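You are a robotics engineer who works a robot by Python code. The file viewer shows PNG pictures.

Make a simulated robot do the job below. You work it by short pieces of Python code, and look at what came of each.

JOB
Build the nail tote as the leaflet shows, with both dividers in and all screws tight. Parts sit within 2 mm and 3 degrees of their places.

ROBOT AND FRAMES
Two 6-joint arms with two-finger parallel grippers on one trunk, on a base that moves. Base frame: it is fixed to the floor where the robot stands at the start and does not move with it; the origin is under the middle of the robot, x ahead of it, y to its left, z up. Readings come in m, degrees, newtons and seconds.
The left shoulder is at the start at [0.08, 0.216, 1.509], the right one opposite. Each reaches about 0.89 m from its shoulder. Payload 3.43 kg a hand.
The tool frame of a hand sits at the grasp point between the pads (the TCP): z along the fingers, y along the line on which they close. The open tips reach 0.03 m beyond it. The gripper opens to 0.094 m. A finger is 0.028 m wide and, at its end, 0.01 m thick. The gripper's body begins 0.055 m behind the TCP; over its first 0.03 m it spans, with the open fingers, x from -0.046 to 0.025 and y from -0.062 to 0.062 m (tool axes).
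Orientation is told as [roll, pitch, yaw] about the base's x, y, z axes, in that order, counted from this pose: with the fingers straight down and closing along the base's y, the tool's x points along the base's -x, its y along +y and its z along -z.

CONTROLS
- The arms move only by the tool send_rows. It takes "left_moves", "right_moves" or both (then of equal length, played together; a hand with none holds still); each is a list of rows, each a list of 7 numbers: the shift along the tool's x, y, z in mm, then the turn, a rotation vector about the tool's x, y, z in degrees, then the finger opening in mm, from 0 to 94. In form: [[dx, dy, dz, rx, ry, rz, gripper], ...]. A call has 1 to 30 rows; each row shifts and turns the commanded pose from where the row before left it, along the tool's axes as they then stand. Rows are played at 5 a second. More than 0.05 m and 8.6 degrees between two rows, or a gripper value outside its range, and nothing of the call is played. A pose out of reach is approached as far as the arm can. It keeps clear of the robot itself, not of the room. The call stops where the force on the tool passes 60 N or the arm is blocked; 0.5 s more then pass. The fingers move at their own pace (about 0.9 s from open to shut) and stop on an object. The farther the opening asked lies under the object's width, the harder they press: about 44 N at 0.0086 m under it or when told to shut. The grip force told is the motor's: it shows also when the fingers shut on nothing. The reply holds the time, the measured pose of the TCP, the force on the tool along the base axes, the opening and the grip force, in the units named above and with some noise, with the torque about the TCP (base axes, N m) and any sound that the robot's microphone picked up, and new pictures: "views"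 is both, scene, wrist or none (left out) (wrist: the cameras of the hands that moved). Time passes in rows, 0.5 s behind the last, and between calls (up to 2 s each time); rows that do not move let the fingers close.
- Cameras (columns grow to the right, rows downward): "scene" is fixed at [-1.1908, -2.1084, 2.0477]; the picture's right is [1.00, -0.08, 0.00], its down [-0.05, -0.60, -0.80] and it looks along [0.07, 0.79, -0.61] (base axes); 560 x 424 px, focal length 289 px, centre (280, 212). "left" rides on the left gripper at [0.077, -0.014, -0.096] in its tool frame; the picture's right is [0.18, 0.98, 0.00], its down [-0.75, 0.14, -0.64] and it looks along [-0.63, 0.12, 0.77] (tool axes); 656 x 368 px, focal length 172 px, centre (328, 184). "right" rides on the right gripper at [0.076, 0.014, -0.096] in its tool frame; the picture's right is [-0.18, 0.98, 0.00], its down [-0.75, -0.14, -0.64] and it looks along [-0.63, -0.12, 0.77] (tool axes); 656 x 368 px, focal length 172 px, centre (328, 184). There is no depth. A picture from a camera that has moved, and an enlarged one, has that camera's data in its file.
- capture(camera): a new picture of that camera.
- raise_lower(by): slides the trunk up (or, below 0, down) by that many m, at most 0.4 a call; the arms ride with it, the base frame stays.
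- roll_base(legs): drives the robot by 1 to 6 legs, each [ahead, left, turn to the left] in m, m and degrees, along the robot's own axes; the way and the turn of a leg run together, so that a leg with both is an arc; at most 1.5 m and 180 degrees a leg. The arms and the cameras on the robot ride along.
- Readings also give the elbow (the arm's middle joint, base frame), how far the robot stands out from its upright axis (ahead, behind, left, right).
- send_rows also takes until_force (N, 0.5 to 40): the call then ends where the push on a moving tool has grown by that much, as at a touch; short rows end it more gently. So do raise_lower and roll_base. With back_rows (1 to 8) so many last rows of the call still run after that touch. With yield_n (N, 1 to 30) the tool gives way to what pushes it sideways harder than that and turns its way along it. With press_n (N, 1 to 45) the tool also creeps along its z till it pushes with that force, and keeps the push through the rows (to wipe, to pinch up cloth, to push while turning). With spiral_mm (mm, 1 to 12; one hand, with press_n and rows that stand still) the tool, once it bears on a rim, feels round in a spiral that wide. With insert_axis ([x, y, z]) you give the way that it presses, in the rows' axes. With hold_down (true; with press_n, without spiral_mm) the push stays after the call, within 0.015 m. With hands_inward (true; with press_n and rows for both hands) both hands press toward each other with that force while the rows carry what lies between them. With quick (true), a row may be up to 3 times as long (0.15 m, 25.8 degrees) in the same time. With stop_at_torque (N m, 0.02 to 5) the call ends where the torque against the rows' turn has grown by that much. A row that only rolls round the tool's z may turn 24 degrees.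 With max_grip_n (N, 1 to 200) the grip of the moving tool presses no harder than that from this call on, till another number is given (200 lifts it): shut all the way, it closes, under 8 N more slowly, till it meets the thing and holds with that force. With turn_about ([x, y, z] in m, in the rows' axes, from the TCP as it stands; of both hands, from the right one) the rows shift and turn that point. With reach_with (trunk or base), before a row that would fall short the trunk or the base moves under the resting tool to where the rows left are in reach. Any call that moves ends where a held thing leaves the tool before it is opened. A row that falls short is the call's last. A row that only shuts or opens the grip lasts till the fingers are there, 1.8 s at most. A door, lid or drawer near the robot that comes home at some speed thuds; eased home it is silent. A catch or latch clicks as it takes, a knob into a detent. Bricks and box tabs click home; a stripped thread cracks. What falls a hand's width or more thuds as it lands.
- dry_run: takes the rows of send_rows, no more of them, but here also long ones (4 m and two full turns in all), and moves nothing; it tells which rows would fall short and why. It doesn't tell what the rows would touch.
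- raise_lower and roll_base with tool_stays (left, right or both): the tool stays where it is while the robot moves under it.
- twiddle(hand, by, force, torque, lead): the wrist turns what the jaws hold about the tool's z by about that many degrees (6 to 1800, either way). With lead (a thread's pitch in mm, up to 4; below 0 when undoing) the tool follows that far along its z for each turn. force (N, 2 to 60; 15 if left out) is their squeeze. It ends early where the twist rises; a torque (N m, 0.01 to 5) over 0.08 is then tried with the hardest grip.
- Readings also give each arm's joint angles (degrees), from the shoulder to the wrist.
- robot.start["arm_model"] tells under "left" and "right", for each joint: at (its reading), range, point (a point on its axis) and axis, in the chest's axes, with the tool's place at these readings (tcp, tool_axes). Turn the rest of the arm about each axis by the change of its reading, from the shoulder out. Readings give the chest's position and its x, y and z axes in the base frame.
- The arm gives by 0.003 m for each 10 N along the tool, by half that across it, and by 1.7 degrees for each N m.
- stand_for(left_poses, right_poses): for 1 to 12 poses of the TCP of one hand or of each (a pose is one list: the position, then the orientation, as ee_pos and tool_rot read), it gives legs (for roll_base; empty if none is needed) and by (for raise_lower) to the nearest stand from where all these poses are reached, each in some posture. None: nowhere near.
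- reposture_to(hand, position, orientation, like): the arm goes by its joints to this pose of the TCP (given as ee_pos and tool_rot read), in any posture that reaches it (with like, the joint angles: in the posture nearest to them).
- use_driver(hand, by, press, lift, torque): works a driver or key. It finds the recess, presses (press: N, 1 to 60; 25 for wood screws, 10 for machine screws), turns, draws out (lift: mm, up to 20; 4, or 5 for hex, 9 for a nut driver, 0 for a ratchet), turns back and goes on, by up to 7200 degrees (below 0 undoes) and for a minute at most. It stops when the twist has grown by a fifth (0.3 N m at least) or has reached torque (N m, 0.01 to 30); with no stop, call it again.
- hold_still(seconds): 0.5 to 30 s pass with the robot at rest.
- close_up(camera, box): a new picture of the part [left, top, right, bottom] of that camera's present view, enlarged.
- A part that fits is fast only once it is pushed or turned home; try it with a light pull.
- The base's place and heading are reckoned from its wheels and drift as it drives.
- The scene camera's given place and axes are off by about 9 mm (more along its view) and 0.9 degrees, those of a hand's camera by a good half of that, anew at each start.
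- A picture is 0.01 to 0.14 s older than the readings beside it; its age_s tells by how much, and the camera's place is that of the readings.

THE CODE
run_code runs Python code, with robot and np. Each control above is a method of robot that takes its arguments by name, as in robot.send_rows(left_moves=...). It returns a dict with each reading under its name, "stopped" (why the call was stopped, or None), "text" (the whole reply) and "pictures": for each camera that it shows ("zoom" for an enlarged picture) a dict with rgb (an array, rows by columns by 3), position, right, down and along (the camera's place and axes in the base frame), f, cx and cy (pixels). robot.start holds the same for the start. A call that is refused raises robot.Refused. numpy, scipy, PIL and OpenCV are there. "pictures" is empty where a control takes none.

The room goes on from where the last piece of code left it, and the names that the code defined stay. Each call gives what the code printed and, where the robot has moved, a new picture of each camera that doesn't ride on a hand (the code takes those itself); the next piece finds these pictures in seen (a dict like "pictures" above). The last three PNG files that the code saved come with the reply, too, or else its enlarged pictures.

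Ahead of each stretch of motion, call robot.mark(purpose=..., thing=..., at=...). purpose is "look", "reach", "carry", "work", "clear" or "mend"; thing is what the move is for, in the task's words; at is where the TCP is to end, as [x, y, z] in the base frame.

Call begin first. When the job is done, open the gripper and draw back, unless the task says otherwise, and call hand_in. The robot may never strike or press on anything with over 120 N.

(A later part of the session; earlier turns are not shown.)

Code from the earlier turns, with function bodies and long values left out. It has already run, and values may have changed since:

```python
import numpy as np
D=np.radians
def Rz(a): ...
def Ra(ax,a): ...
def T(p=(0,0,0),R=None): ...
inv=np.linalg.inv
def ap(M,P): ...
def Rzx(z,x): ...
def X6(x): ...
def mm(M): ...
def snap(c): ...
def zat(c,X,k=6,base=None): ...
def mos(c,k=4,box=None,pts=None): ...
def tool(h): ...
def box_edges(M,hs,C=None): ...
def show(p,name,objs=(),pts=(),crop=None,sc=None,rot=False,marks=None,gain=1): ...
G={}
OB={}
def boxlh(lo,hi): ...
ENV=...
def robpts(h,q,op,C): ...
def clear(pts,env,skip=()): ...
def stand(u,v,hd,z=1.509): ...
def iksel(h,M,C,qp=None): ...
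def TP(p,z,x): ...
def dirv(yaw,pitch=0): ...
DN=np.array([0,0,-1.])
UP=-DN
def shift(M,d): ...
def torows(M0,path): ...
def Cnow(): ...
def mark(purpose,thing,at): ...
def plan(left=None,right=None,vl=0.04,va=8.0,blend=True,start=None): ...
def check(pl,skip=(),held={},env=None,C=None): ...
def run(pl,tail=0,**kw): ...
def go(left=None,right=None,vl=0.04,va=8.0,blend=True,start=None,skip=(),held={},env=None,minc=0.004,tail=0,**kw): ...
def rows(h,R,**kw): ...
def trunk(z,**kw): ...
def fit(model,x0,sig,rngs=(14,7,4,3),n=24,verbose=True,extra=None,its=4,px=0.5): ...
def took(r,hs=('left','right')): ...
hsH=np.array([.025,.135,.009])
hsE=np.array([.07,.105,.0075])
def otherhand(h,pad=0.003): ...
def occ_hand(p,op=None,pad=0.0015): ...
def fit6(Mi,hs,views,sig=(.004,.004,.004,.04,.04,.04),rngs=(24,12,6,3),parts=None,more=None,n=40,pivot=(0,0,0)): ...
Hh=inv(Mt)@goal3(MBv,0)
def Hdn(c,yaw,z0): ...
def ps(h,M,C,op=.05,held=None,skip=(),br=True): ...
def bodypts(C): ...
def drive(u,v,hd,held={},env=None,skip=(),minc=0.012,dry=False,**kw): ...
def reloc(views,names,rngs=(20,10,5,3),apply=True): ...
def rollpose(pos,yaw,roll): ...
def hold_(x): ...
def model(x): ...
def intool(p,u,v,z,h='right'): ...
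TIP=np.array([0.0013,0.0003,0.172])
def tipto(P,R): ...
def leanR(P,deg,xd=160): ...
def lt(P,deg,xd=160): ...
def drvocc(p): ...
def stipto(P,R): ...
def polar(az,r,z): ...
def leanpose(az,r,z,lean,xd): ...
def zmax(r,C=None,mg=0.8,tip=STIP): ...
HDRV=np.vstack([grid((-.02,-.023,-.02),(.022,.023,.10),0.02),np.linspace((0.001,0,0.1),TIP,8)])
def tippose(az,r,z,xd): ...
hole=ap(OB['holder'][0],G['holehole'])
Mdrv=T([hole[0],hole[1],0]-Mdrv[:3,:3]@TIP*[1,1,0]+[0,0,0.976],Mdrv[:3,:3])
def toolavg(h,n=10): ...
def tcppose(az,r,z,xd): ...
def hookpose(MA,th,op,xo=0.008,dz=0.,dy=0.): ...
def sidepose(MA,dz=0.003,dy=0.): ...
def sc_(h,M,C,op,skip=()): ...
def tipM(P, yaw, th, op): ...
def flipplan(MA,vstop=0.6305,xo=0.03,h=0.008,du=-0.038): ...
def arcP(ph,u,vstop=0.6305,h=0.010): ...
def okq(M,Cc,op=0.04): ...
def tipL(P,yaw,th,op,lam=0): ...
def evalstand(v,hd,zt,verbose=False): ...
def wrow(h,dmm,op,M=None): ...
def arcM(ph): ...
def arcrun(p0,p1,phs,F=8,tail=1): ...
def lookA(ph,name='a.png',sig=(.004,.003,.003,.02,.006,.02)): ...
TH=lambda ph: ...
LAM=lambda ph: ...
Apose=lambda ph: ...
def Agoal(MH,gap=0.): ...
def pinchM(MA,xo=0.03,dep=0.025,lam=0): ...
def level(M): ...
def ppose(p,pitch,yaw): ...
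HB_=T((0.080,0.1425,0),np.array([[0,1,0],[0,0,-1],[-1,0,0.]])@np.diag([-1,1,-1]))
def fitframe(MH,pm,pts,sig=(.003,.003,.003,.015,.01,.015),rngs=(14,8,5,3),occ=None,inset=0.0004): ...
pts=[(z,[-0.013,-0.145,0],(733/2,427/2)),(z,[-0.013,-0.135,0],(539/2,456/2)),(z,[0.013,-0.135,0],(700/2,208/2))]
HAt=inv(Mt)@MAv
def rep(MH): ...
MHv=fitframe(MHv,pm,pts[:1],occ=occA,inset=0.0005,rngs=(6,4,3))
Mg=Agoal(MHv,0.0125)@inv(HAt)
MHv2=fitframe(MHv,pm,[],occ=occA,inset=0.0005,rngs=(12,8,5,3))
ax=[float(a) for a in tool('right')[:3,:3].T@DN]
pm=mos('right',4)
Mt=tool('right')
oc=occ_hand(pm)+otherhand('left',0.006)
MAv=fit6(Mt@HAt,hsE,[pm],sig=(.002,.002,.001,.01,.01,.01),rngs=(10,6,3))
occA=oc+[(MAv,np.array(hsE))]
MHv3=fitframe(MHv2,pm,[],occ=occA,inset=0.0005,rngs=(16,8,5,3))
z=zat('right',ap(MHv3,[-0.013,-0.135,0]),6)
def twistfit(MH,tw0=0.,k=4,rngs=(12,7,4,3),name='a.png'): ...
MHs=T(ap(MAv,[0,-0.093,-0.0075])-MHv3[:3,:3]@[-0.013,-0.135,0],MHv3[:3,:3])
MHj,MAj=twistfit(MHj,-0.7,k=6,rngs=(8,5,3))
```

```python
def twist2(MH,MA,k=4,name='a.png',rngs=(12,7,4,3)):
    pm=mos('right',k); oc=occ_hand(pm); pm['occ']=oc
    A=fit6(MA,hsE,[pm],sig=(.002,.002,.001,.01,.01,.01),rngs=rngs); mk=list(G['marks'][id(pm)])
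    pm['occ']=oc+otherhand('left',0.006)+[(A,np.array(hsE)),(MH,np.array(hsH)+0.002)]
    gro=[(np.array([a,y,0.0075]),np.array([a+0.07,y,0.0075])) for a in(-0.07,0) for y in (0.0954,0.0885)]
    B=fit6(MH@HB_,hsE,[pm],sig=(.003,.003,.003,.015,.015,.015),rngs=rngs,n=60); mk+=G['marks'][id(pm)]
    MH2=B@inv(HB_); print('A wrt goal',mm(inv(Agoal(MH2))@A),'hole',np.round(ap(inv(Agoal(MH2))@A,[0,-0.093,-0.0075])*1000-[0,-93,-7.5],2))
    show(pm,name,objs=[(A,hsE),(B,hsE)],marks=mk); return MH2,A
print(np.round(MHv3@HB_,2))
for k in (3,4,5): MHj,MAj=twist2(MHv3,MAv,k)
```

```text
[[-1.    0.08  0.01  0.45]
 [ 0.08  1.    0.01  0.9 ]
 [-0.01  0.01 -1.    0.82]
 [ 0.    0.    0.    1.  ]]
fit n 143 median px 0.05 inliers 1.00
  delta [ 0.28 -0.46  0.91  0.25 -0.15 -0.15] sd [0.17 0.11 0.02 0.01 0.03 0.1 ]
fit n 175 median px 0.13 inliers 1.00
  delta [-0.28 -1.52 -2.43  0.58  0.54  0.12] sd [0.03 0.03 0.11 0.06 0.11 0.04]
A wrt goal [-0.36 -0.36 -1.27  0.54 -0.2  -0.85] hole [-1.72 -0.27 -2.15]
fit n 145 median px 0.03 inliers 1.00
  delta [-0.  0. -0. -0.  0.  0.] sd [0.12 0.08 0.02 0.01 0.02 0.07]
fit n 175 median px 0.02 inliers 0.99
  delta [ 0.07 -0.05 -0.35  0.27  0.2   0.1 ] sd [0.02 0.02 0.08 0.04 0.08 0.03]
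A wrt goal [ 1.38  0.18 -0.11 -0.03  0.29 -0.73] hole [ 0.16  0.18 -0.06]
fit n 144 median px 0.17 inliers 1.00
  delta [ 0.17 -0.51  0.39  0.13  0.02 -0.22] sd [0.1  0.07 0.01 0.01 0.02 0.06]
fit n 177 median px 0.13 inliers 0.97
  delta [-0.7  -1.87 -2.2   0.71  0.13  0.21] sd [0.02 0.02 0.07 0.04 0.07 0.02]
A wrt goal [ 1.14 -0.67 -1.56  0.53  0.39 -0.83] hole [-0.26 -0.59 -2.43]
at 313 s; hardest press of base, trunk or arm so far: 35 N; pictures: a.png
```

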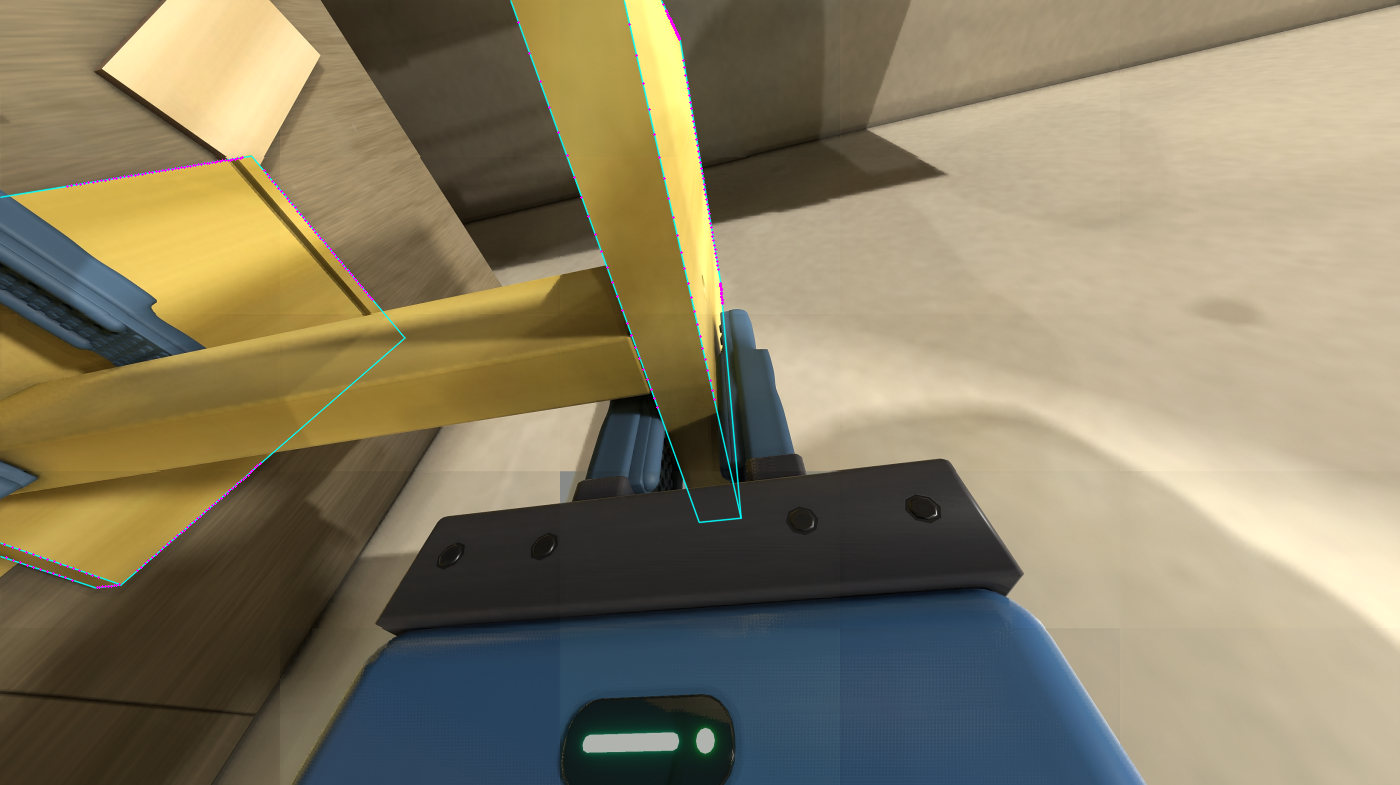

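```python
MHj,MAj=twist2(MHv3,MAv,4)
def turnrow(h,P,axis,deg,d=(0,0,0),op=0):
    M=tool(h); M2=shift(T(P)@T(R=Ra(axis,deg))@T(-np.array(P))@M,np.array(d)/1000); return torows(M,[(M2,op)])[0]
dwp=ap(MAj,[0,-0.093,0]); r_=turnrow('right',dwp,UP,0.85,(0.3,-1.0,0.3)); print(np.round(r_,2))
rows('right',[r_,[0,0,0,0,0,0,0]]); took(G['last'],['left'])
MHj,MAj=twist2(MHj,tool('right')@inv(Mt)@MAj,4)
```

```text
fit n 145 median px 0.03 inliers 1.00
  delta [ 0.  0. -0. -0.  0.  0.] sd [0.12 0.08 0.02 0.01 0.02 0.07]
fit n 176 median px 0.03 inliers 0.99
  delta [ 0.07 -0.05 -0.35  0.27  0.2   0.1 ] sd [0.02 0.02 0.08 0.04 0.08 0.03]
A wrt goal [ 1.38  0.18 -0.11 -0.03  0.29 -0.73] hole [ 0.17  0.18 -0.06]
[-0.2   0.3  -0.5   0.    0.85 -0.    0.  ]
t 313.9 stopped: None | chest z 1.4565
   right tcp [ 471.4  816.2 1108. ] F [ 0.5 -6.   5.9] Tq [-0.17 -0.22  0.15] w 19.1 g 44.1 q [-28.  42.  36.  98. -58. -14.]
t 313.9 stopped: None | chest z 1.4565
   left tcp [416.2 821.5 883.4] F [-1.4  2.1  0.8] Tq [-0.17 -0.12  0.02] w 49.4 g 43.2 q [ 14.   5.  41. 157. -56.  16.]
fit n 145 median px 0.03 inliers 1.00
  delta [-0.01 -0.01  0.   -0.   -0.01  0.01] sd [0.12 0.08 0.02 0.01 0.02 0.07]
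fit n 177 median px 0.02 inliers 0.99
  delta [-0.4  -0.26  0.01 -0.06  0.08 -0.12] sd [0.03 0.03 0.09 0.05 0.08 0.03]
A wrt goal [-0.66  0.19 -0.11 -0.04  0.33  0.72] hole [ 0.47  0.19 -0.06]
at 314 s; hardest press of base, trunk or arm so far: 35 N; pictures: scene, a.png
```

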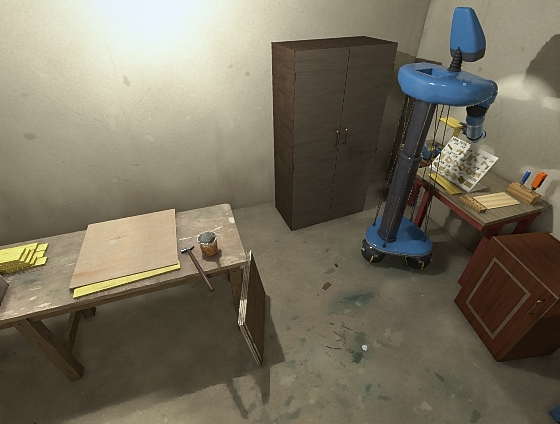

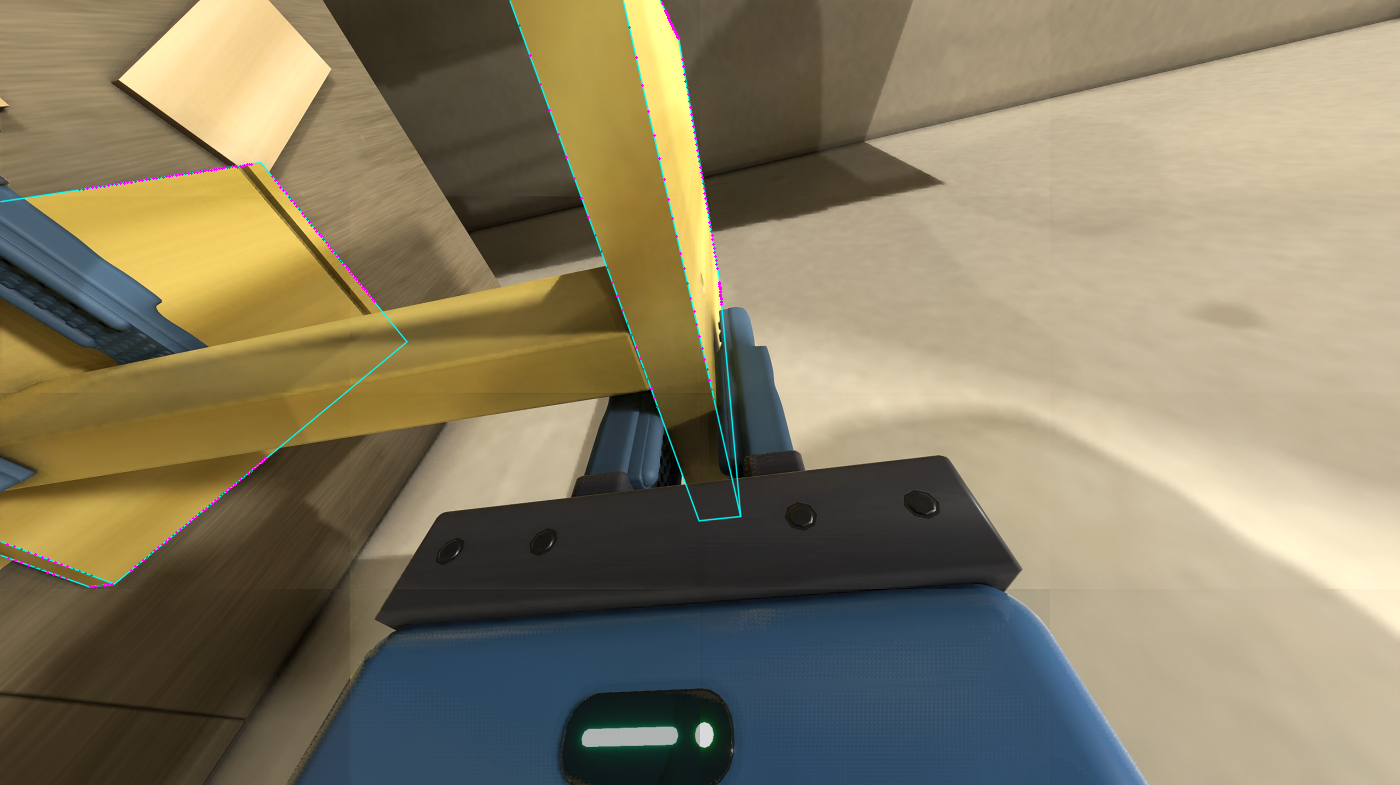

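```python
Mt=tool('right'); dwp=ap(MAj,[0,-0.093,0]); r_=turnrow('right',dwp,UP,-0.7,(0.0,-1.0,0.5))
rows('right',[r_,[0,0,0,0,0,0,0]])
MHj,MAj=twist2(MHj,tool('right')@inv(Mt)@MAj,4)
```

```text
t 314.4 stopped: None | chest z 1.4561
   right tcp [ 469.3  817.2 1106.6] F [ 2.5 -1.7  4.6] Tq [-0.2  -0.15  0.16] w 19.1 g 43.9 q [-28.  41.  37.  97. -58. -13.]
fit n 145 median px 0.03 inliers 1.00
  delta [-0.    0.01 -0.02 -0.   -0.    0.  ] sd [0.12 0.08 0.02 0.01 0.02 0.07]
fit n 173 median px 0.02 inliers 0.99
  delta [ 1.79  1.07  1.39 -0.    0.01  0.12] sd [0.03 0.03 0.09 0.04 0.08 0.03]
A wrt goal [-0.64  0.07 -0.09 -0.01  0.24  0.5 ] hole [ 0.15  0.07 -0.07]
at 314 s; hardest press of base, trunk or arm so far: 35 N; pictures: scene, a.png
```

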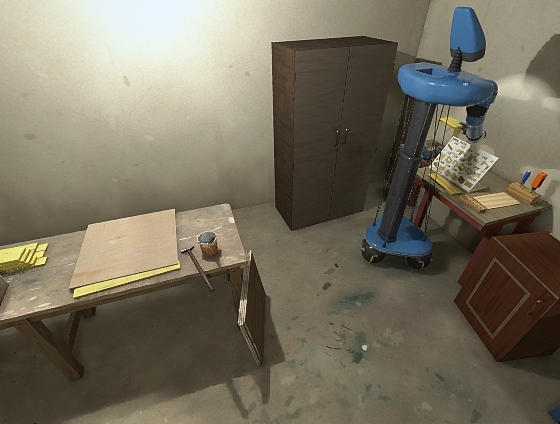

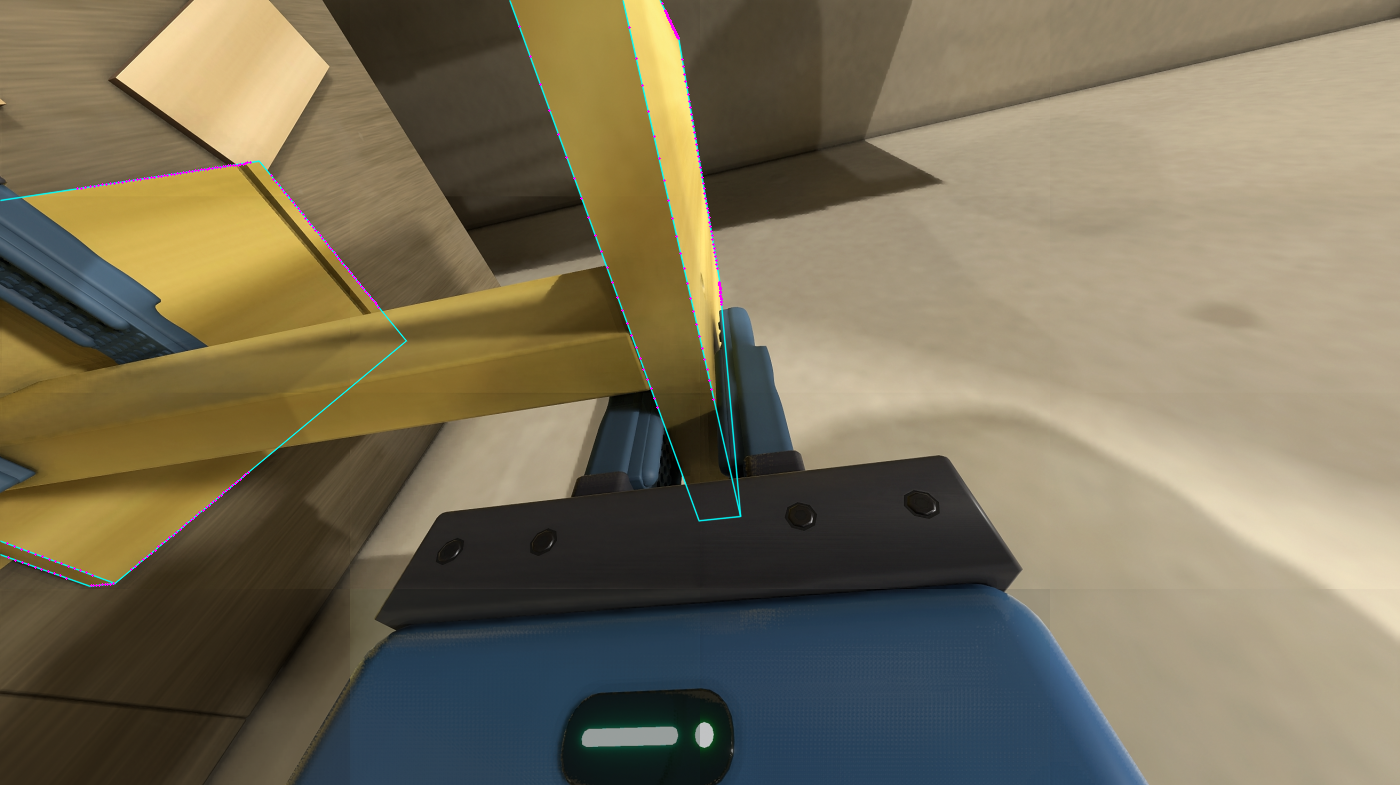

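```python
Mt=tool('right'); dwp=ap(MAj,[0,-0.093,0]); r_=turnrow('right',dwp,UP,-0.45,(0.3,0,0.3))
rows('right',[r_,[0,0,0,0,0,0,0]])
MHj,MAj=twist2(MHj,tool('right')@inv(Mt)@MAj,4)
```

```text
t 315.0 stopped: None | chest z 1.4561
   right tcp [ 470.8  816.2 1107.2] F [ 0.6 -2.5  6. ] Tq [-0.16 -0.16  0.18] w 19.1 g 43.9 q [-28.  41.  38.  97. -58. -13.]
fit n 145 median px 0.04 inliers 1.00
  delta [ 0.01  0.    0.   -0.   -0.   -0.  ] sd [0.12 0.08 0.02 0.01 0.02 0.07]
fit n 176 median px 0.02 inliers 0.99
  delta [-1.43 -1.07 -0.47  0.07 -0.03  0.06] sd [0.03 0.03 0.09 0.05 0.08 0.03]
A wrt goal [ 0.02  0.08 -0.09 -0.01  0.28  0.23] hole [ 0.36  0.08 -0.08]
at 315 s; hardest press of base, trunk or arm so far: 35 N; pictures: scene, a.png
```

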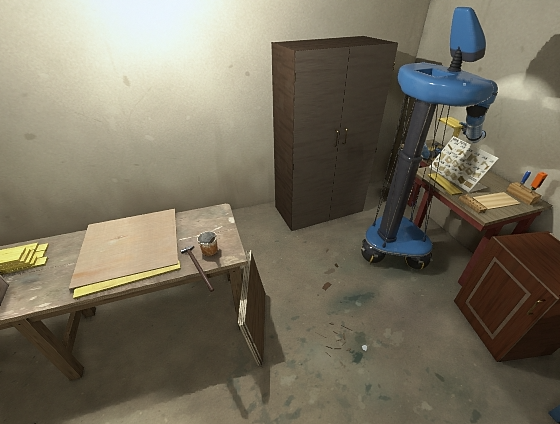

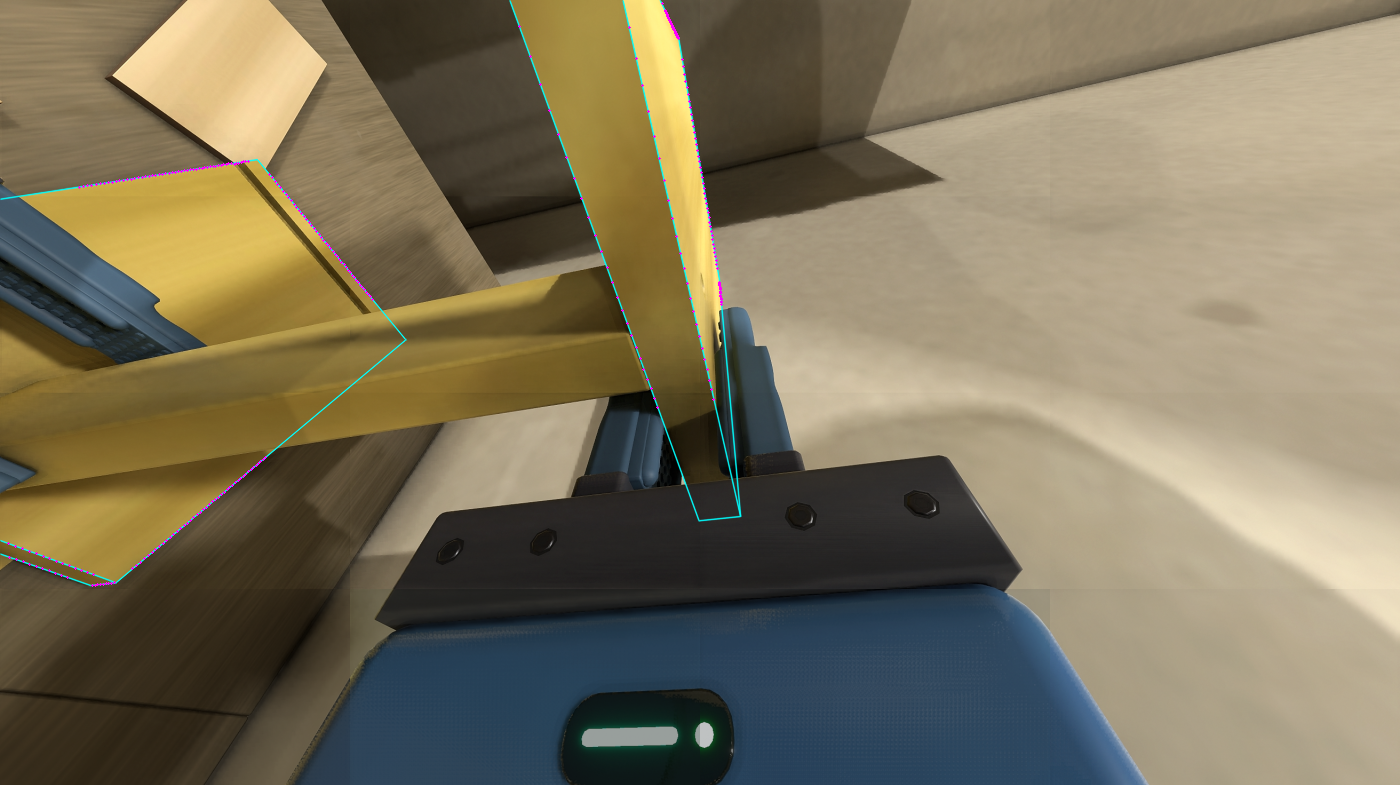

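```python
Mt=tool('right'); dwp=ap(MAj,[0,-0.093,0]); r_=turnrow('right',dwp,UP,-0.3,(0,-0.4,0.8))
mark('clear','second end panel',Mt@T((0,0,-0.09)))
rows('right',[r_,[0,0,0,0,0,0,0]]); 
rows('right',[[0,0,0,0,0,0,36],[0,0,-12,0,0,0,36],[0,0,-30,0,0,0,36],[0,0,-32,0,0,0,40],[0,6,-16,0,0,0,48]])
MHj,MAj=twist2(MHj,MAj,4)
```

```text
t 315.5 stopped: None | chest z 1.456
   right tcp [ 470.1  816.7 1107.6] F [ 0.8 -1.5  3.6] Tq [-0.18 -0.23  0.17] w 19.1 g 44.1 q [-28.  40.  39.  97. -57. -13.]
t 318.7 stopped: None | chest z 1.456
   right tcp [ 460.3  726.  1111. ] F [-0.1  0.3  0.4] Tq [ 0.03 -0.01 -0.01] w 48.3 g 0.1 q [-20.  28.  62.  90. -64.   0.]
fit n 292 median px 0.05 inliers 0.99
  delta [ 1.2  -0.65 -0.58 -0.05 -0.15 -0.12] sd [0.03 0.08 0.01 0.01 0.01 0.02]
fit n 262 median px 0.04 inliers 1.00
  delta [-0.41 -0.76  0.44  0.02  0.04 -0.18] sd [0.04 0.08 0.11 0.03 0.06 0.03]
A wrt goal [ 0.62  0.11 -0.22 -0.04  0.09 -0.07] hole [ 0.49  0.1  -0.16]
at 319 s; hardest press of base, trunk or arm so far: 35 N; pictures: scene, a.png
```

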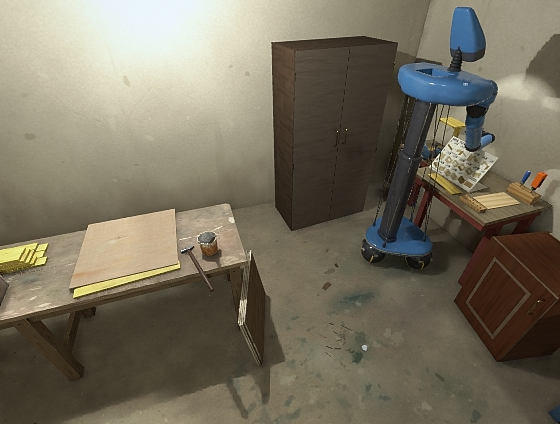

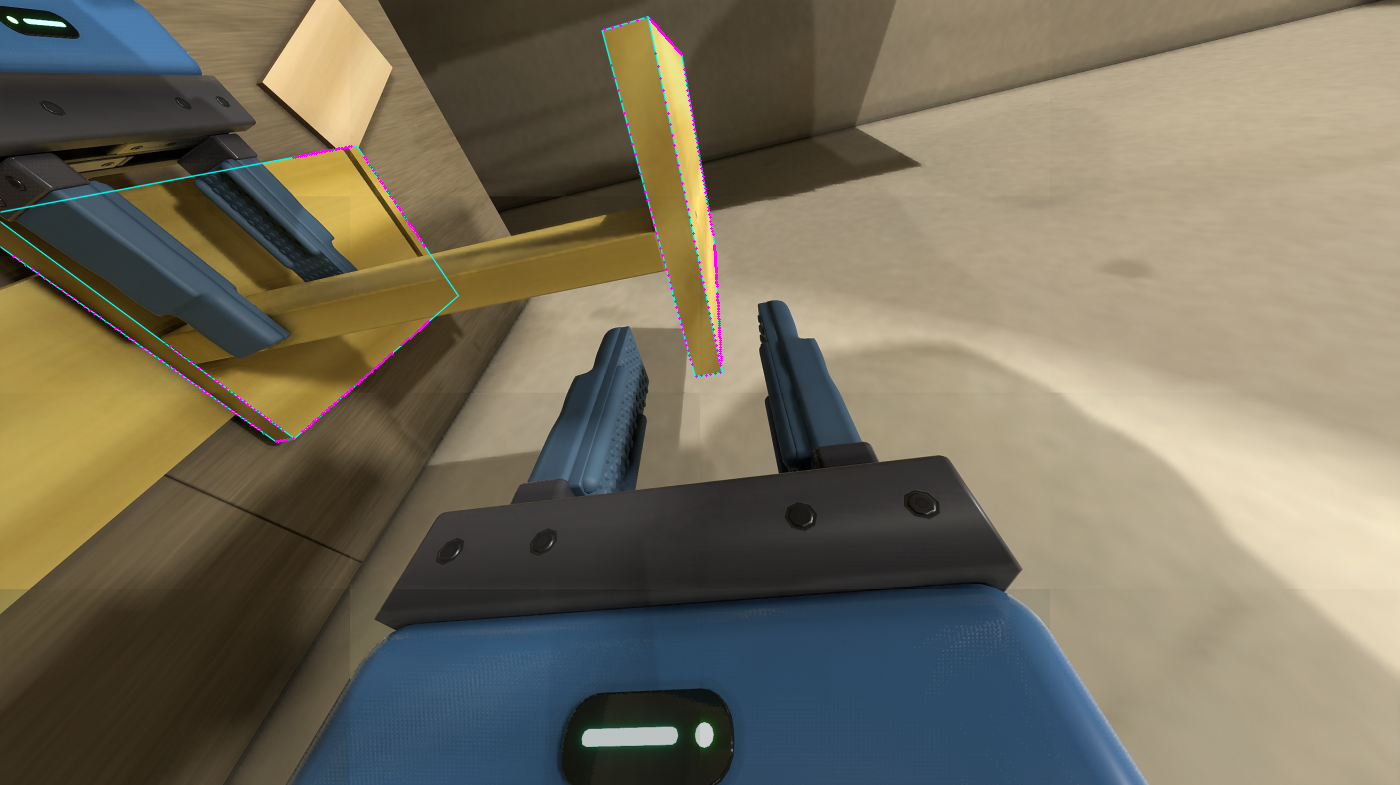

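```python
ML=tool('left'); Hm=ML@Hh; gp=ap(Hm,[0,0.082,0]); yawF=np.degrees(np.arctan2(Hm[1,0],Hm[0,0]))-90; print(gp,yawF,np.degrees(np.arctan2(MHj[1,0],MHj[0,0]))-90,MHj[:3,3])
MF=Hdn(gp[:2],yawF,0.815)
Ml2=TP(MF[:3,3]+0.012*dirv(yawF),dirv(yawF),UP)
def frameenv(MF): return {'B':(MF@HB_,np.array(hsE)),'H':(MF,np.array(hsH)),'A':(Agoal(MF),np.array(hsE))}
envB={**ENV,**frameenv(MF)}
Ms=G['drv_seat']; Mda=shift(Ms,[0,0,0.075])
wr=[(ppose((0.465,0.65,1.135),72,-4),56),(ppose((0.475,0.52,1.13),45,-2),64),(ppose((0.485,0.36,1.085),18,0),64),(ppose((0.49,0.20,1.06),4,0),64),(Mda,64)]
wl=[(shift(ML,[0.004,0,0.02]),68),(Ml2,68)]
G['op']['left']=68; pl=plan(left=wl,right=wr,vl=0.04); S=check(pl,env=envB,skip=[('fing','H'),('body','B')]); G['op']['left']=0
print([clear(robpts('left',q,0.068,Cnow()),frameenv(MF)) for q in S['left']['qs'][::3]], [int(q[3]) for q in S['left']['qs']])
```

```text
[0.4395 0.8196 0.8835] -5.224351400150169 -4.78865385108999 [0.4402 0.8183 0.9645]
left 18 rows; margin 6.9 (0, array([ 14.,   4.,  43., 157., -55.,  17.])) max step 3 ext 0.661 clear (0.0087, ('wrist', 'b2'), 0) end q [ 12.  -5.  78. 133. -24.  44.]
right 18 rows; margin -1.0 (10, array([   6.,   34.,   81.,   19., -116.,    2.])) max step 10 ext 0.626 clear (-0.0082, ('fing', 'drv'), 16) end q [  24.   43.   60.   -0. -103.  -23.]
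   arms apart (0.1788, ('fing', 'fing'), 0)
[(0.0017, ('body', 'B')), (0.0088, ('fing', 'H')), (0.0088, ('fing', 'H')), (0.0088, ('fing', 'H')), (0.0089, ('fing', 'H')), (0.009, ('fing', 'H'))] [157, 156, 156, 156, 155, 154, 153, 152, 150, 149, 148, 146, 144, 142, 140, 137, 134, 133]
at 319 s; hardest press of base, trunk or arm so far: 35 N; pictures: none, as the robot has not moved
```

```python
Mda=shift(Ms,[-0.05,0,0.018])
wr=[(ppose((0.465,0.65,1.13),72,-4),56),(ppose((0.475,0.52,1.115),47,-2),64),(ppose((0.47,0.36,1.06),24,0),64),(ppose((0.435,0.21,1.015),6,0),64),(shift(Mda,[-0.012,0.012,0.004]),64),(Mda,64)]
G['op']['left']=68; pl=plan(left=wl,right=wr,vl=0.04); S=check(pl,env=envB,skip=[('fing','H'),('body','B')]); G['op']['left']=0
if S['right']['margin']>0 and S['right']['clear'][0]>0.008:
    mark('reach','electric driver; handle',Ms)
    rows('left',[wrow('left',[0,0,1.5],68)])
    run(pl)
    p=snap('right'); show(p,'a.png',pts=[ap(Ms,[0,0,0]),ap(Ms,[0.02,0.023,0.05]),ap(Ms,[0.02,-0.023,0.05])]); show(snap('left'),'b.png',objs=list(frameenv(MF).values()))
```

```text
left 18 rows; margin 6.9 (0, array([ 14.,   4.,  43., 157., -55.,  17.])) max step 3 ext 0.661 clear (0.0087, ('wrist', 'b2'), 0) end q [ 12.  -5.  78. 133. -24.  44.]
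right 18 rows; margin 0.9 (11, array([  11.,   29.,   83.,   19., -114.,   -4.])) max step 10 ext 0.610 clear (0.0104, ('fore', 'leaf'), 0) end q [  26.   33.   68.   -0. -101.  -25.]
   arms apart (0.1779, ('fing', 'fing'), 0)
t 319.7 stopped: None | chest z 1.4561
   left tcp [416.9 822.8 884.2] F [ 0.2 -0.7  0. ] Tq [-0.03  0.02  0.01] w 67.4 g 0.1 q [ 14.   4.  42. 157. -55.  17.]
t 324.4 stopped: None | chest z 1.4561
   left tcp [452.  818.6 964.8] F [-0.9  0.5  0.7] Tq [ 0.01 -0.    0.04] w 67.4 g 0.0 q [ 12.  -5.  78. 131. -23.  46.]
   right tcp [441.2 103.7 993.1] F [-1.1 -0.6 -0.3] Tq [ 0.04 -0.02  0.01] w 64.2 g 0.0 q [  26.   33.   68.   -0. -101.  -25.]
at 324 s; hardest press of base, trunk or arm so far: 35 N; pictures: scene, a.png, b.png
```

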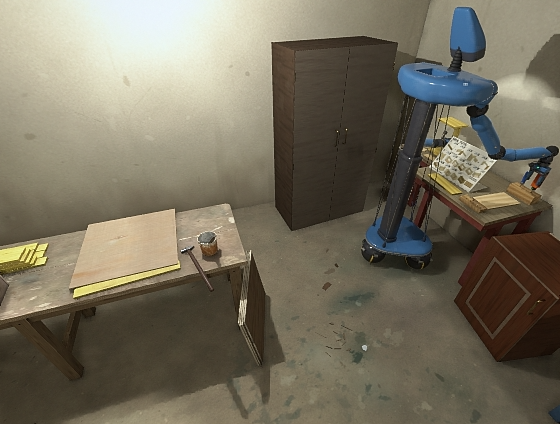

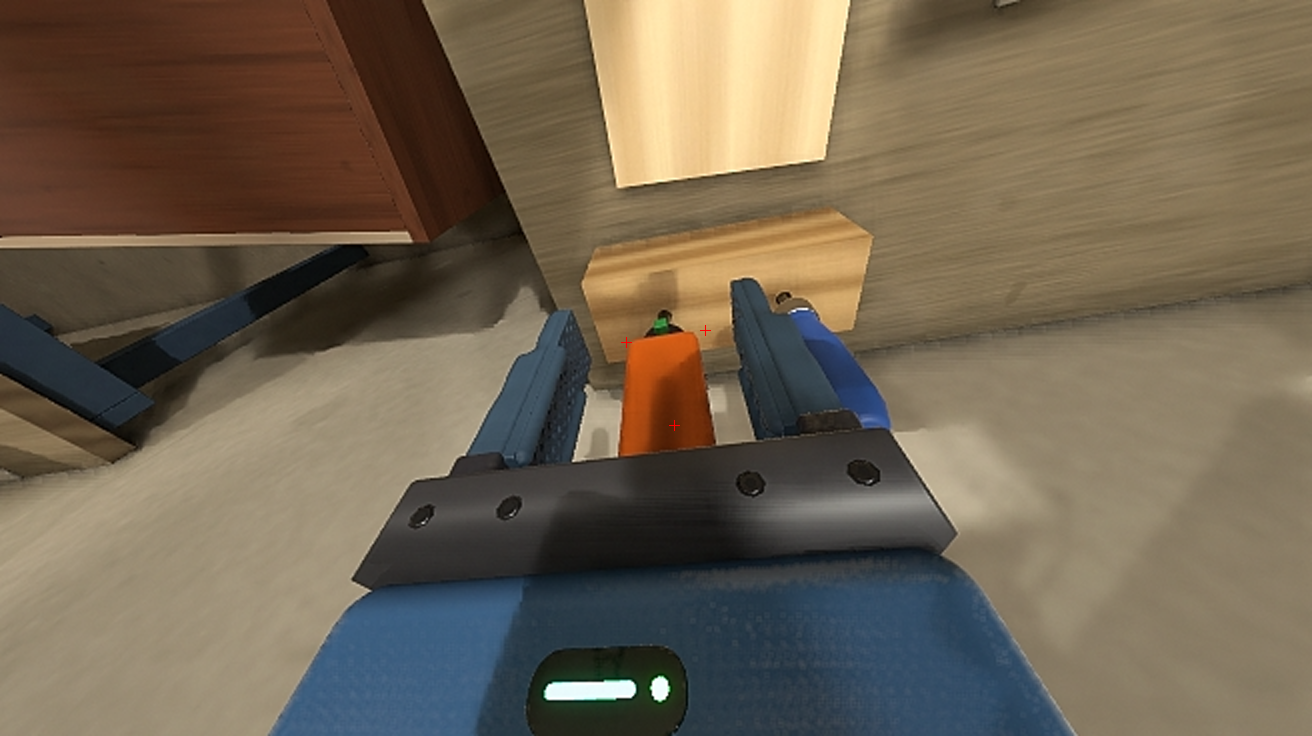

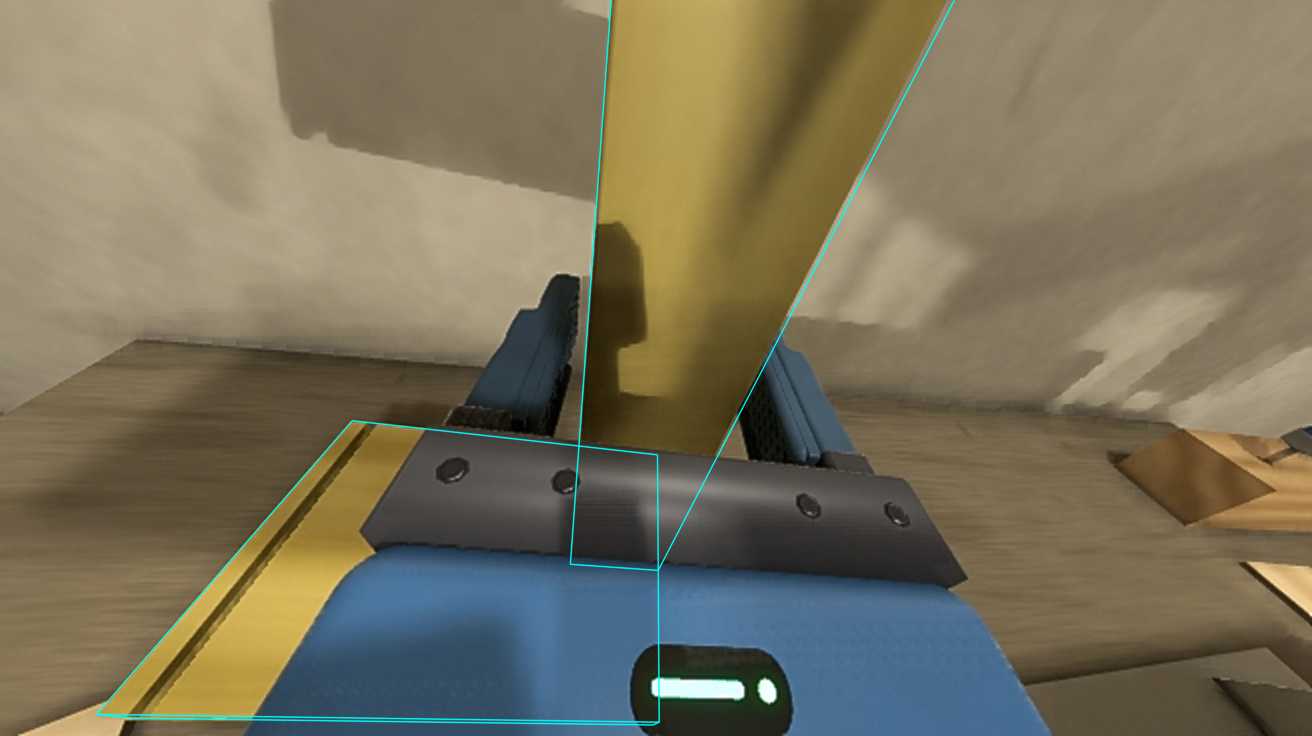

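```python
pm=mos('right',4); pm['occ']=occ_hand(pm)+[(Ms@T((0,0,0.03)),np.array([.024,.024,.08])),boxlh((0.475,0.169,0.87),(0.508,0.203,1.0))]
W0=G['WO'].copy(); reloc([pm],['holder','bottom'],apply=True); dW=G['WO']@inv(W0); MF=dW@MF
Ms=T(np.r_[hole[:2]-[0,0.0012],0.976]-Mdrv[:3,:3]@TIP*[1,1,0],Rzx(DN,G['drv_seat'][:3,0])); print(Ms[:3,3],G['drv_seat'][:3,3])
go(right=[Ms],vl=0.025,skip=['drv'])
r=took(robot.send_rows(left_moves=[[0,0,0,0,0,0,0]],right_moves=[[0,0,0,0,0,0,0]])); G['op']={'left':0,'right':0}
p=snap('right'); show(p,'a.png')
pl_=mos('left',4); pl_['occ']=occ_hand(pl_)
```

```text
fit n 125 median px 0.19 inliers 0.85
reloc [-2.37  2.4   0.45] sd [1.   0.81 0.09]
[0.494  0.1022 0.976 ] [0.4936 0.1025 0.9752]
right 4 rows; margin 14.9 (0, array([  26.,   34.,   66.,    0., -100.,  -25.])) max step 8 ext 0.654 clear (0.0165, ('fing', 'blue'), 1) end q [ 24.  43.  46.   0. -90. -23.]
   arms apart (0.3152, ('upper', 'upper'), 0)
t 325.9 stopped: None | chest z 1.4561
   right tcp [495.6 103.7 973.5] F [-0.1  0.4 -0.5] Tq [-0.02  0.   -0.03] w 64.2 g 0.1 q [ 24.  44.  44.   0. -89. -23.]
t 327.4 stopped: None | chest z 1.4561
   left tcp [448.1 823.2 964.1] F [-0.2 -0.3  1.9] Tq [-0.02  0.04 -0.01] w 54.3 g 43.7 q [ 12.  -5.  78. 131. -23.  46.]
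   right tcp [496.1 101.6 975.4] F [0.6 0.8 0.2] Tq [-0.   -0.02  0.01] w 46.4 g 44.2 q [ 24.  44.  44.   0. -89. -23.]
at 327 s; hardest press of base, trunk or arm so far: 35 N; pictures: scene, a.png
```

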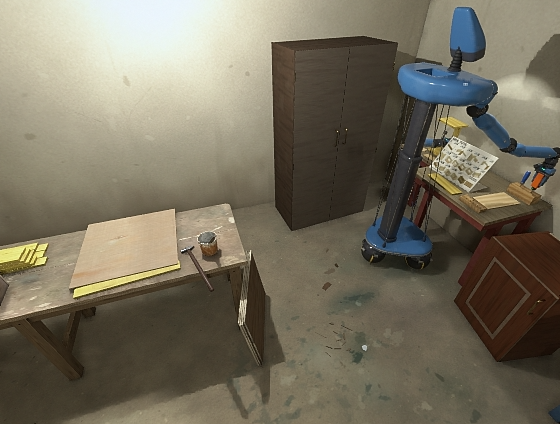

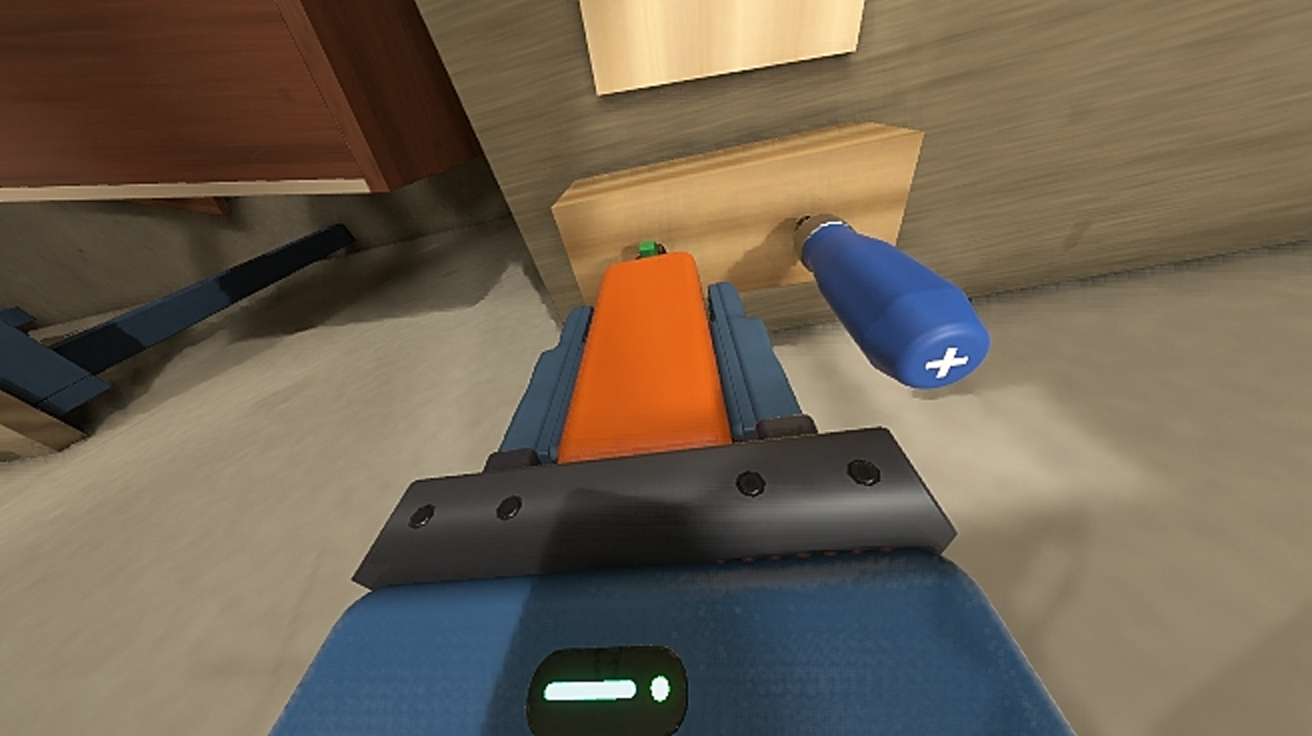

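```python
ML=tool('left'); MF=Hdn(MF[:2,3],np.degrees(np.arctan2(MF[1,0],MF[0,0]))-90,0.815); HF=inv(ML)@MF; print(mm(HF))
sh=ap(MF,[0.013,-0.15,0]); sw=ap(OB['rack'][0],[-0.015,-0.075,0.0155+0.010]); C=Cnow(); print(sh,sw,C[:3,3],np.degrees(np.arctan2(C[1,0],C[0,0])))
for u,v,hd in ((-0.126,0.59,0),(-0.126,0.60,0),(-0.135,0.60,0),(-0.135,0.605,0),(-0.126,0.60,-3),(-0.126,0.61,-4)):
    Cc=stand(u,v,hd,1.509); S_=ap(Cc,[0.0797,-0.2156,0]); d=sw[:2]-S_[:2]; az=np.degrees(np.arctan2(d[1],d[0])); R=Rzx(DN,dirv(az+180))
    q=iksel('right',T(sw+[0,0,0.005]-R@TIP,R),Cc,np.array([60,0,110,0,-110,0.]))
    print(u,v,hd,'r hole %.3f rack %.3f'%(np.hypot(*(sh[:2]-S_[:2])),np.hypot(*d)),np.round(q,1),np.round(iksel('left',ML,Cc,np.array([10,0,60,150,-30,30.]))))
```

```text
[   0.81    0.97  -12.99  126.98 -126.96   -0.72]
[0.4362 0.8363 1.115 ] [0.0498 0.1068 0.841 ] [-0.129   0.5593  1.4561] 0.24568537570106
-0.126 0.59 0 r hole 0.668 rack 0.284 [  70.3   -9.7  120.4    0.  -110.6   -0.1] [  7.  -1.  64. 156. -29.  22.]
-0.126 0.6 0 r hole 0.661 rack 0.294 [  71.    -8.2  119.     0.  -110.7   -0.1] [  5.  -2.  64. 159. -28.  18.]
-0.135 0.6 0 r hole 0.668 rack 0.297 [  69.3   -7.7  118.5    0.  -110.8   -0.1] [  5.  -0.  62. 160. -29.  18.]
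-0.135 0.605 0 r hole 0.664 rack 0.301 [  69.7   -7.   117.8    0.  -110.8   -0.1] [  4.  -0.  63. 162. -28.  16.]
-0.126 0.6 -3 r hole 0.672 rack 0.294 [  65.6   -8.2  118.9    0.  -110.7   -0.1] [  9.  -3.  66. 157. -29.  20.]
-0.126 0.61 -4 r hole 0.669 rack 0.304 [  64.6   -6.7  117.4    0.  -110.8   -0.1] [  8.  -4.  67. 160. -28.  17.]
at 327 s; hardest press of base, trunk or arm so far: 35 N; pictures: none, as the robot has not moved
```

```python
ENV['drv']=boxlh((0.49,0.10,0.80),(0.495,0.105,0.81))
C5=stand(-0.127,0.603,-3,1.509); S5=ap(C5,[0.0797,-0.2156,0]); d=sw[:2]-S5[:2]; az=np.degrees(np.arctan2(d[1],d[0])); R=Rzx(DN,dirv(az+180-20))
Msw=T(sw+[0,0,0.012]-R@TIP,R)
mark('carry','electric driver',Msw)
trunk(1.509,tool_stays='left')
C=Cnow(); Mpre=C@inv(C5)@Msw; Mt=tool('right'); Sr=ap(C,[0.0797,-0.2156,0]); print(ap(Mpre,TIP))
wp=[shift(Mt,[0,0,0.04]),tippose(-27,0.54,0.905,170),tippose(-40,0.44,0.885,140),tippose(-55,0.35,0.862,110),Mpre]
envB={**ENV,**frameenv(MF)}
pl=plan(right=wp); S=check(pl,held={'right':HDRV},env=envB,skip=[('held','holder'),('held','drv')])
print([clear({'h':(ap(M,HDRV),0.)},envB) for M,o in pl[1]['right']])
```

```text
t 328.9 stopped: None | chest z 1.5081
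   left tcp [447.6 823.8 965.5] F [ 0.3 -1.   1. ] Tq [-0.05 -0.28  0.11] w 54.3 g 43.8 q [ 12.  -0.  63. 146. -32.  30.]
   right tcp [ 498.   101.3 1023.5] F [-0.4  0.5 -3.2] Tq [0.1  0.02 0.02] w 46.4 g 43.8 q [ 24.  44.  44.   0. -89. -23.]
[0.0761 0.0737 0.8518]
right 14 rows; margin 0.9 (8, array([  46.,    9.,  105.,    0., -114.,    7.])) max step 12 ext 0.651 clear (0.0194, ('held', 'rack'), 13) end q [  66.   -7.  119.   -0. -112.   20.]
   arms apart (0.315, ('upper', 'upper'), 13)
[(-0.0018, ('h', 'holder')), (0.0208, ('h', 'holder')), (0.0321, ('h', 'holder')), (0.0574, ('h', 'holder')), (0.0884, ('h', 'holder')), (0.0916, ('h', 'b1')), (0.0866, ('h', 'b1')), (0.0812, ('h', 'b1')), (0.0755, ('h', 'b1')), (0.0698, ('h', 'b1')), (0.0641, ('h', 'b1')), (0.0429, ('h', 'rack')), (0.0236, ('h', 'rack')), (0.0194, ('h', 'rack'))]
at 329 s; hardest press of base, trunk or arm so far: 35 N; pictures: scene
```

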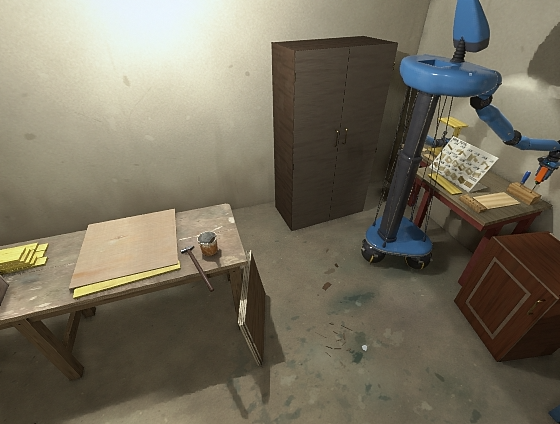

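```python
M1=shift(Mt,[0,0,0.028]); pl=plan(right=[shift(Mt,[-0.006,0,0.045])]+wp[1:],start={'right':M1}); pl=({'right':Mt},{'right':[(shift(Mt,[0,0,0.012]),0),(M1,0)]+pl[1]['right']})
S=check(pl,held={'right':HDRV},env=envB,skip=[('held','holder'),('held','drv')]); run(pl)
drive(-0.127,0.603,-3,minc=-1,tool_stays='left')
p=snap('right'); z=zat('right',sw,8,p); Mt=tool('right'); show(z,'a.png',pts=[sw,ap(Mt,TIP)])
```

```text
right 15 rows; margin 0.9 (9, array([  45.,   10.,  104.,    0., -114.,    7.])) max step 12 ext 0.654 clear (0.0194, ('held', 'rack'), 14) end q [  66.   -7.  119.   -0. -112.   20.]
   arms apart (0.315, ('upper', 'upper'), 14)
t 332.4 stopped: None | chest z 1.5082
   right tcp [  73.9   75.2 1024.9] F [-0.2  0.  -3. ] Tq [ 0.02 -0.    0.01] w 46.4 g 44.0 q [  66.   -8.  120.    0. -112.   20.]
drive leg [0.    0.044] -3.2 chord [0.002 0.044] worst (0.0209, ('cable', 'b1'), np.float64(1.0))
t 334.2 stopped: None | chest z 1.5084
   left tcp [446.3 824.7 964.1] F [-0.3  1.   0.2] Tq [ 0.02 -0.02  0.13] w 54.3 g 43.6 q [  8.  -4.  67. 158. -28.  20.]
   right tcp [  48.2  106.8 1025.3] F [-0.2  0.6 -3.2] Tq [-0.02 -0.02  0.01] w 46.4 g 44.0 q [  66.   -8.  120.    0. -112.   20.]
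   base now [-126.79  601.67 1508.4     0.02    0.01   -2.92]
at 334 s; hardest press of base, trunk or arm so far: 35 N; pictures: scene, a.png
```

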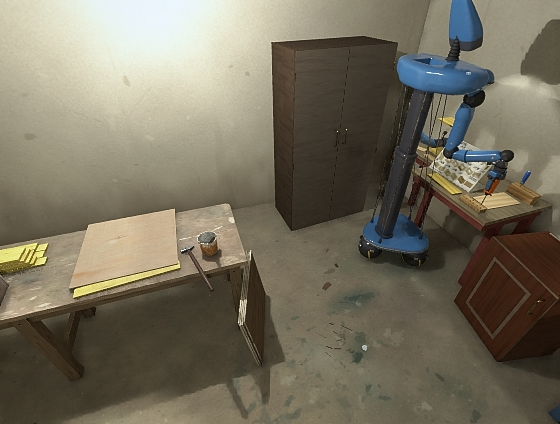

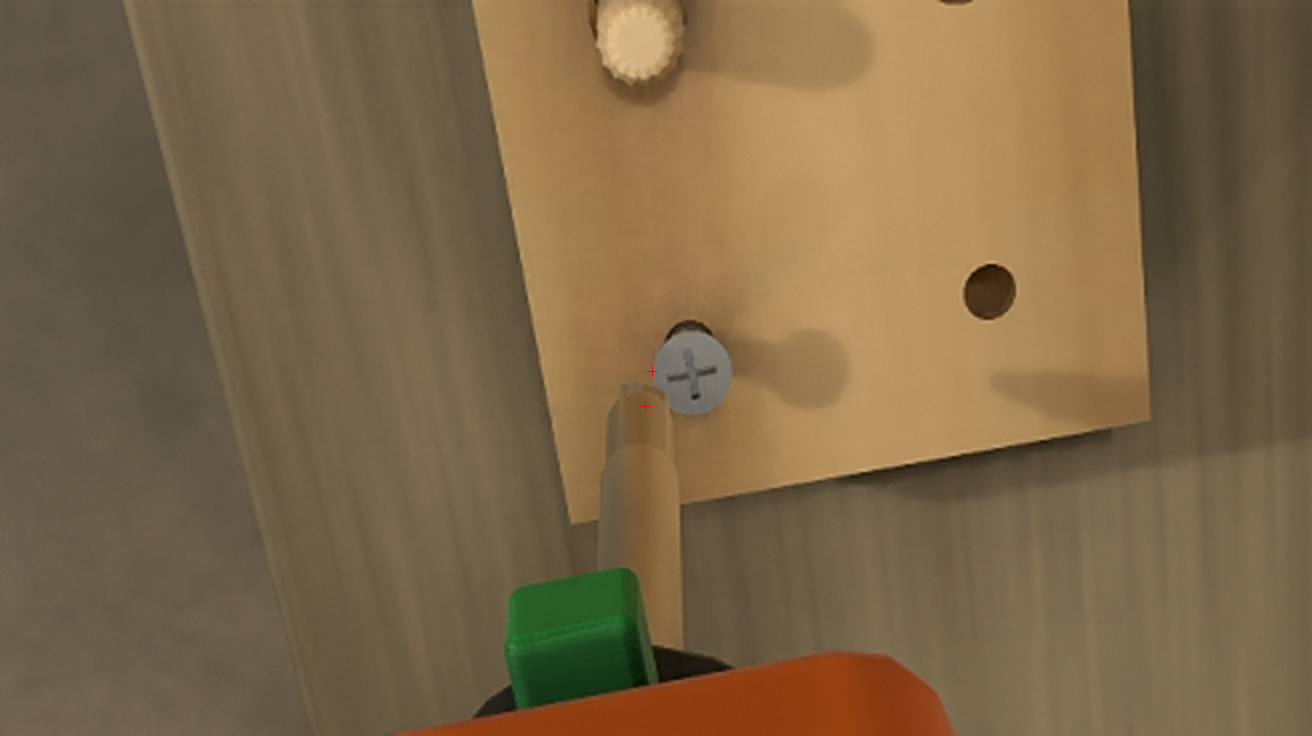

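```python
zt=ap(inv(Mt),sw)[2]; e=intool(z,692/2,373/2,zt); b=intool(z,639/2,399/2,0.171); print(e,b)
d=(e-b)*1000
mark('work','second screw',shift(Mt,[0,0,-0.01]))
rows('right',[[d[0],d[1],d[2]-7,0,0,0,0]])
p=snap('right'); z=zat('right',sw,8,p); Mt=tool('right'); show(z,'a.png',pts=[ap(Mt,b),ap(Mt,b+[0,0,0.007])])
```

```text
[0.     0.0047 0.1843] [ 0.0024 -0.0001  0.171 ]
t 334.9 stopped: None | chest z 1.5084
   right tcp [  54.   105.  1018.8] F [ 0.2 -0.1 -3.3] Tq [ 0.02 -0.   -0.01] w 46.4 g 44.0 q [  65.   -8.  119.    0. -111.   21.]
at 335 s; hardest press of base, trunk or arm so far: 35 N; pictures: scene, a.png
```

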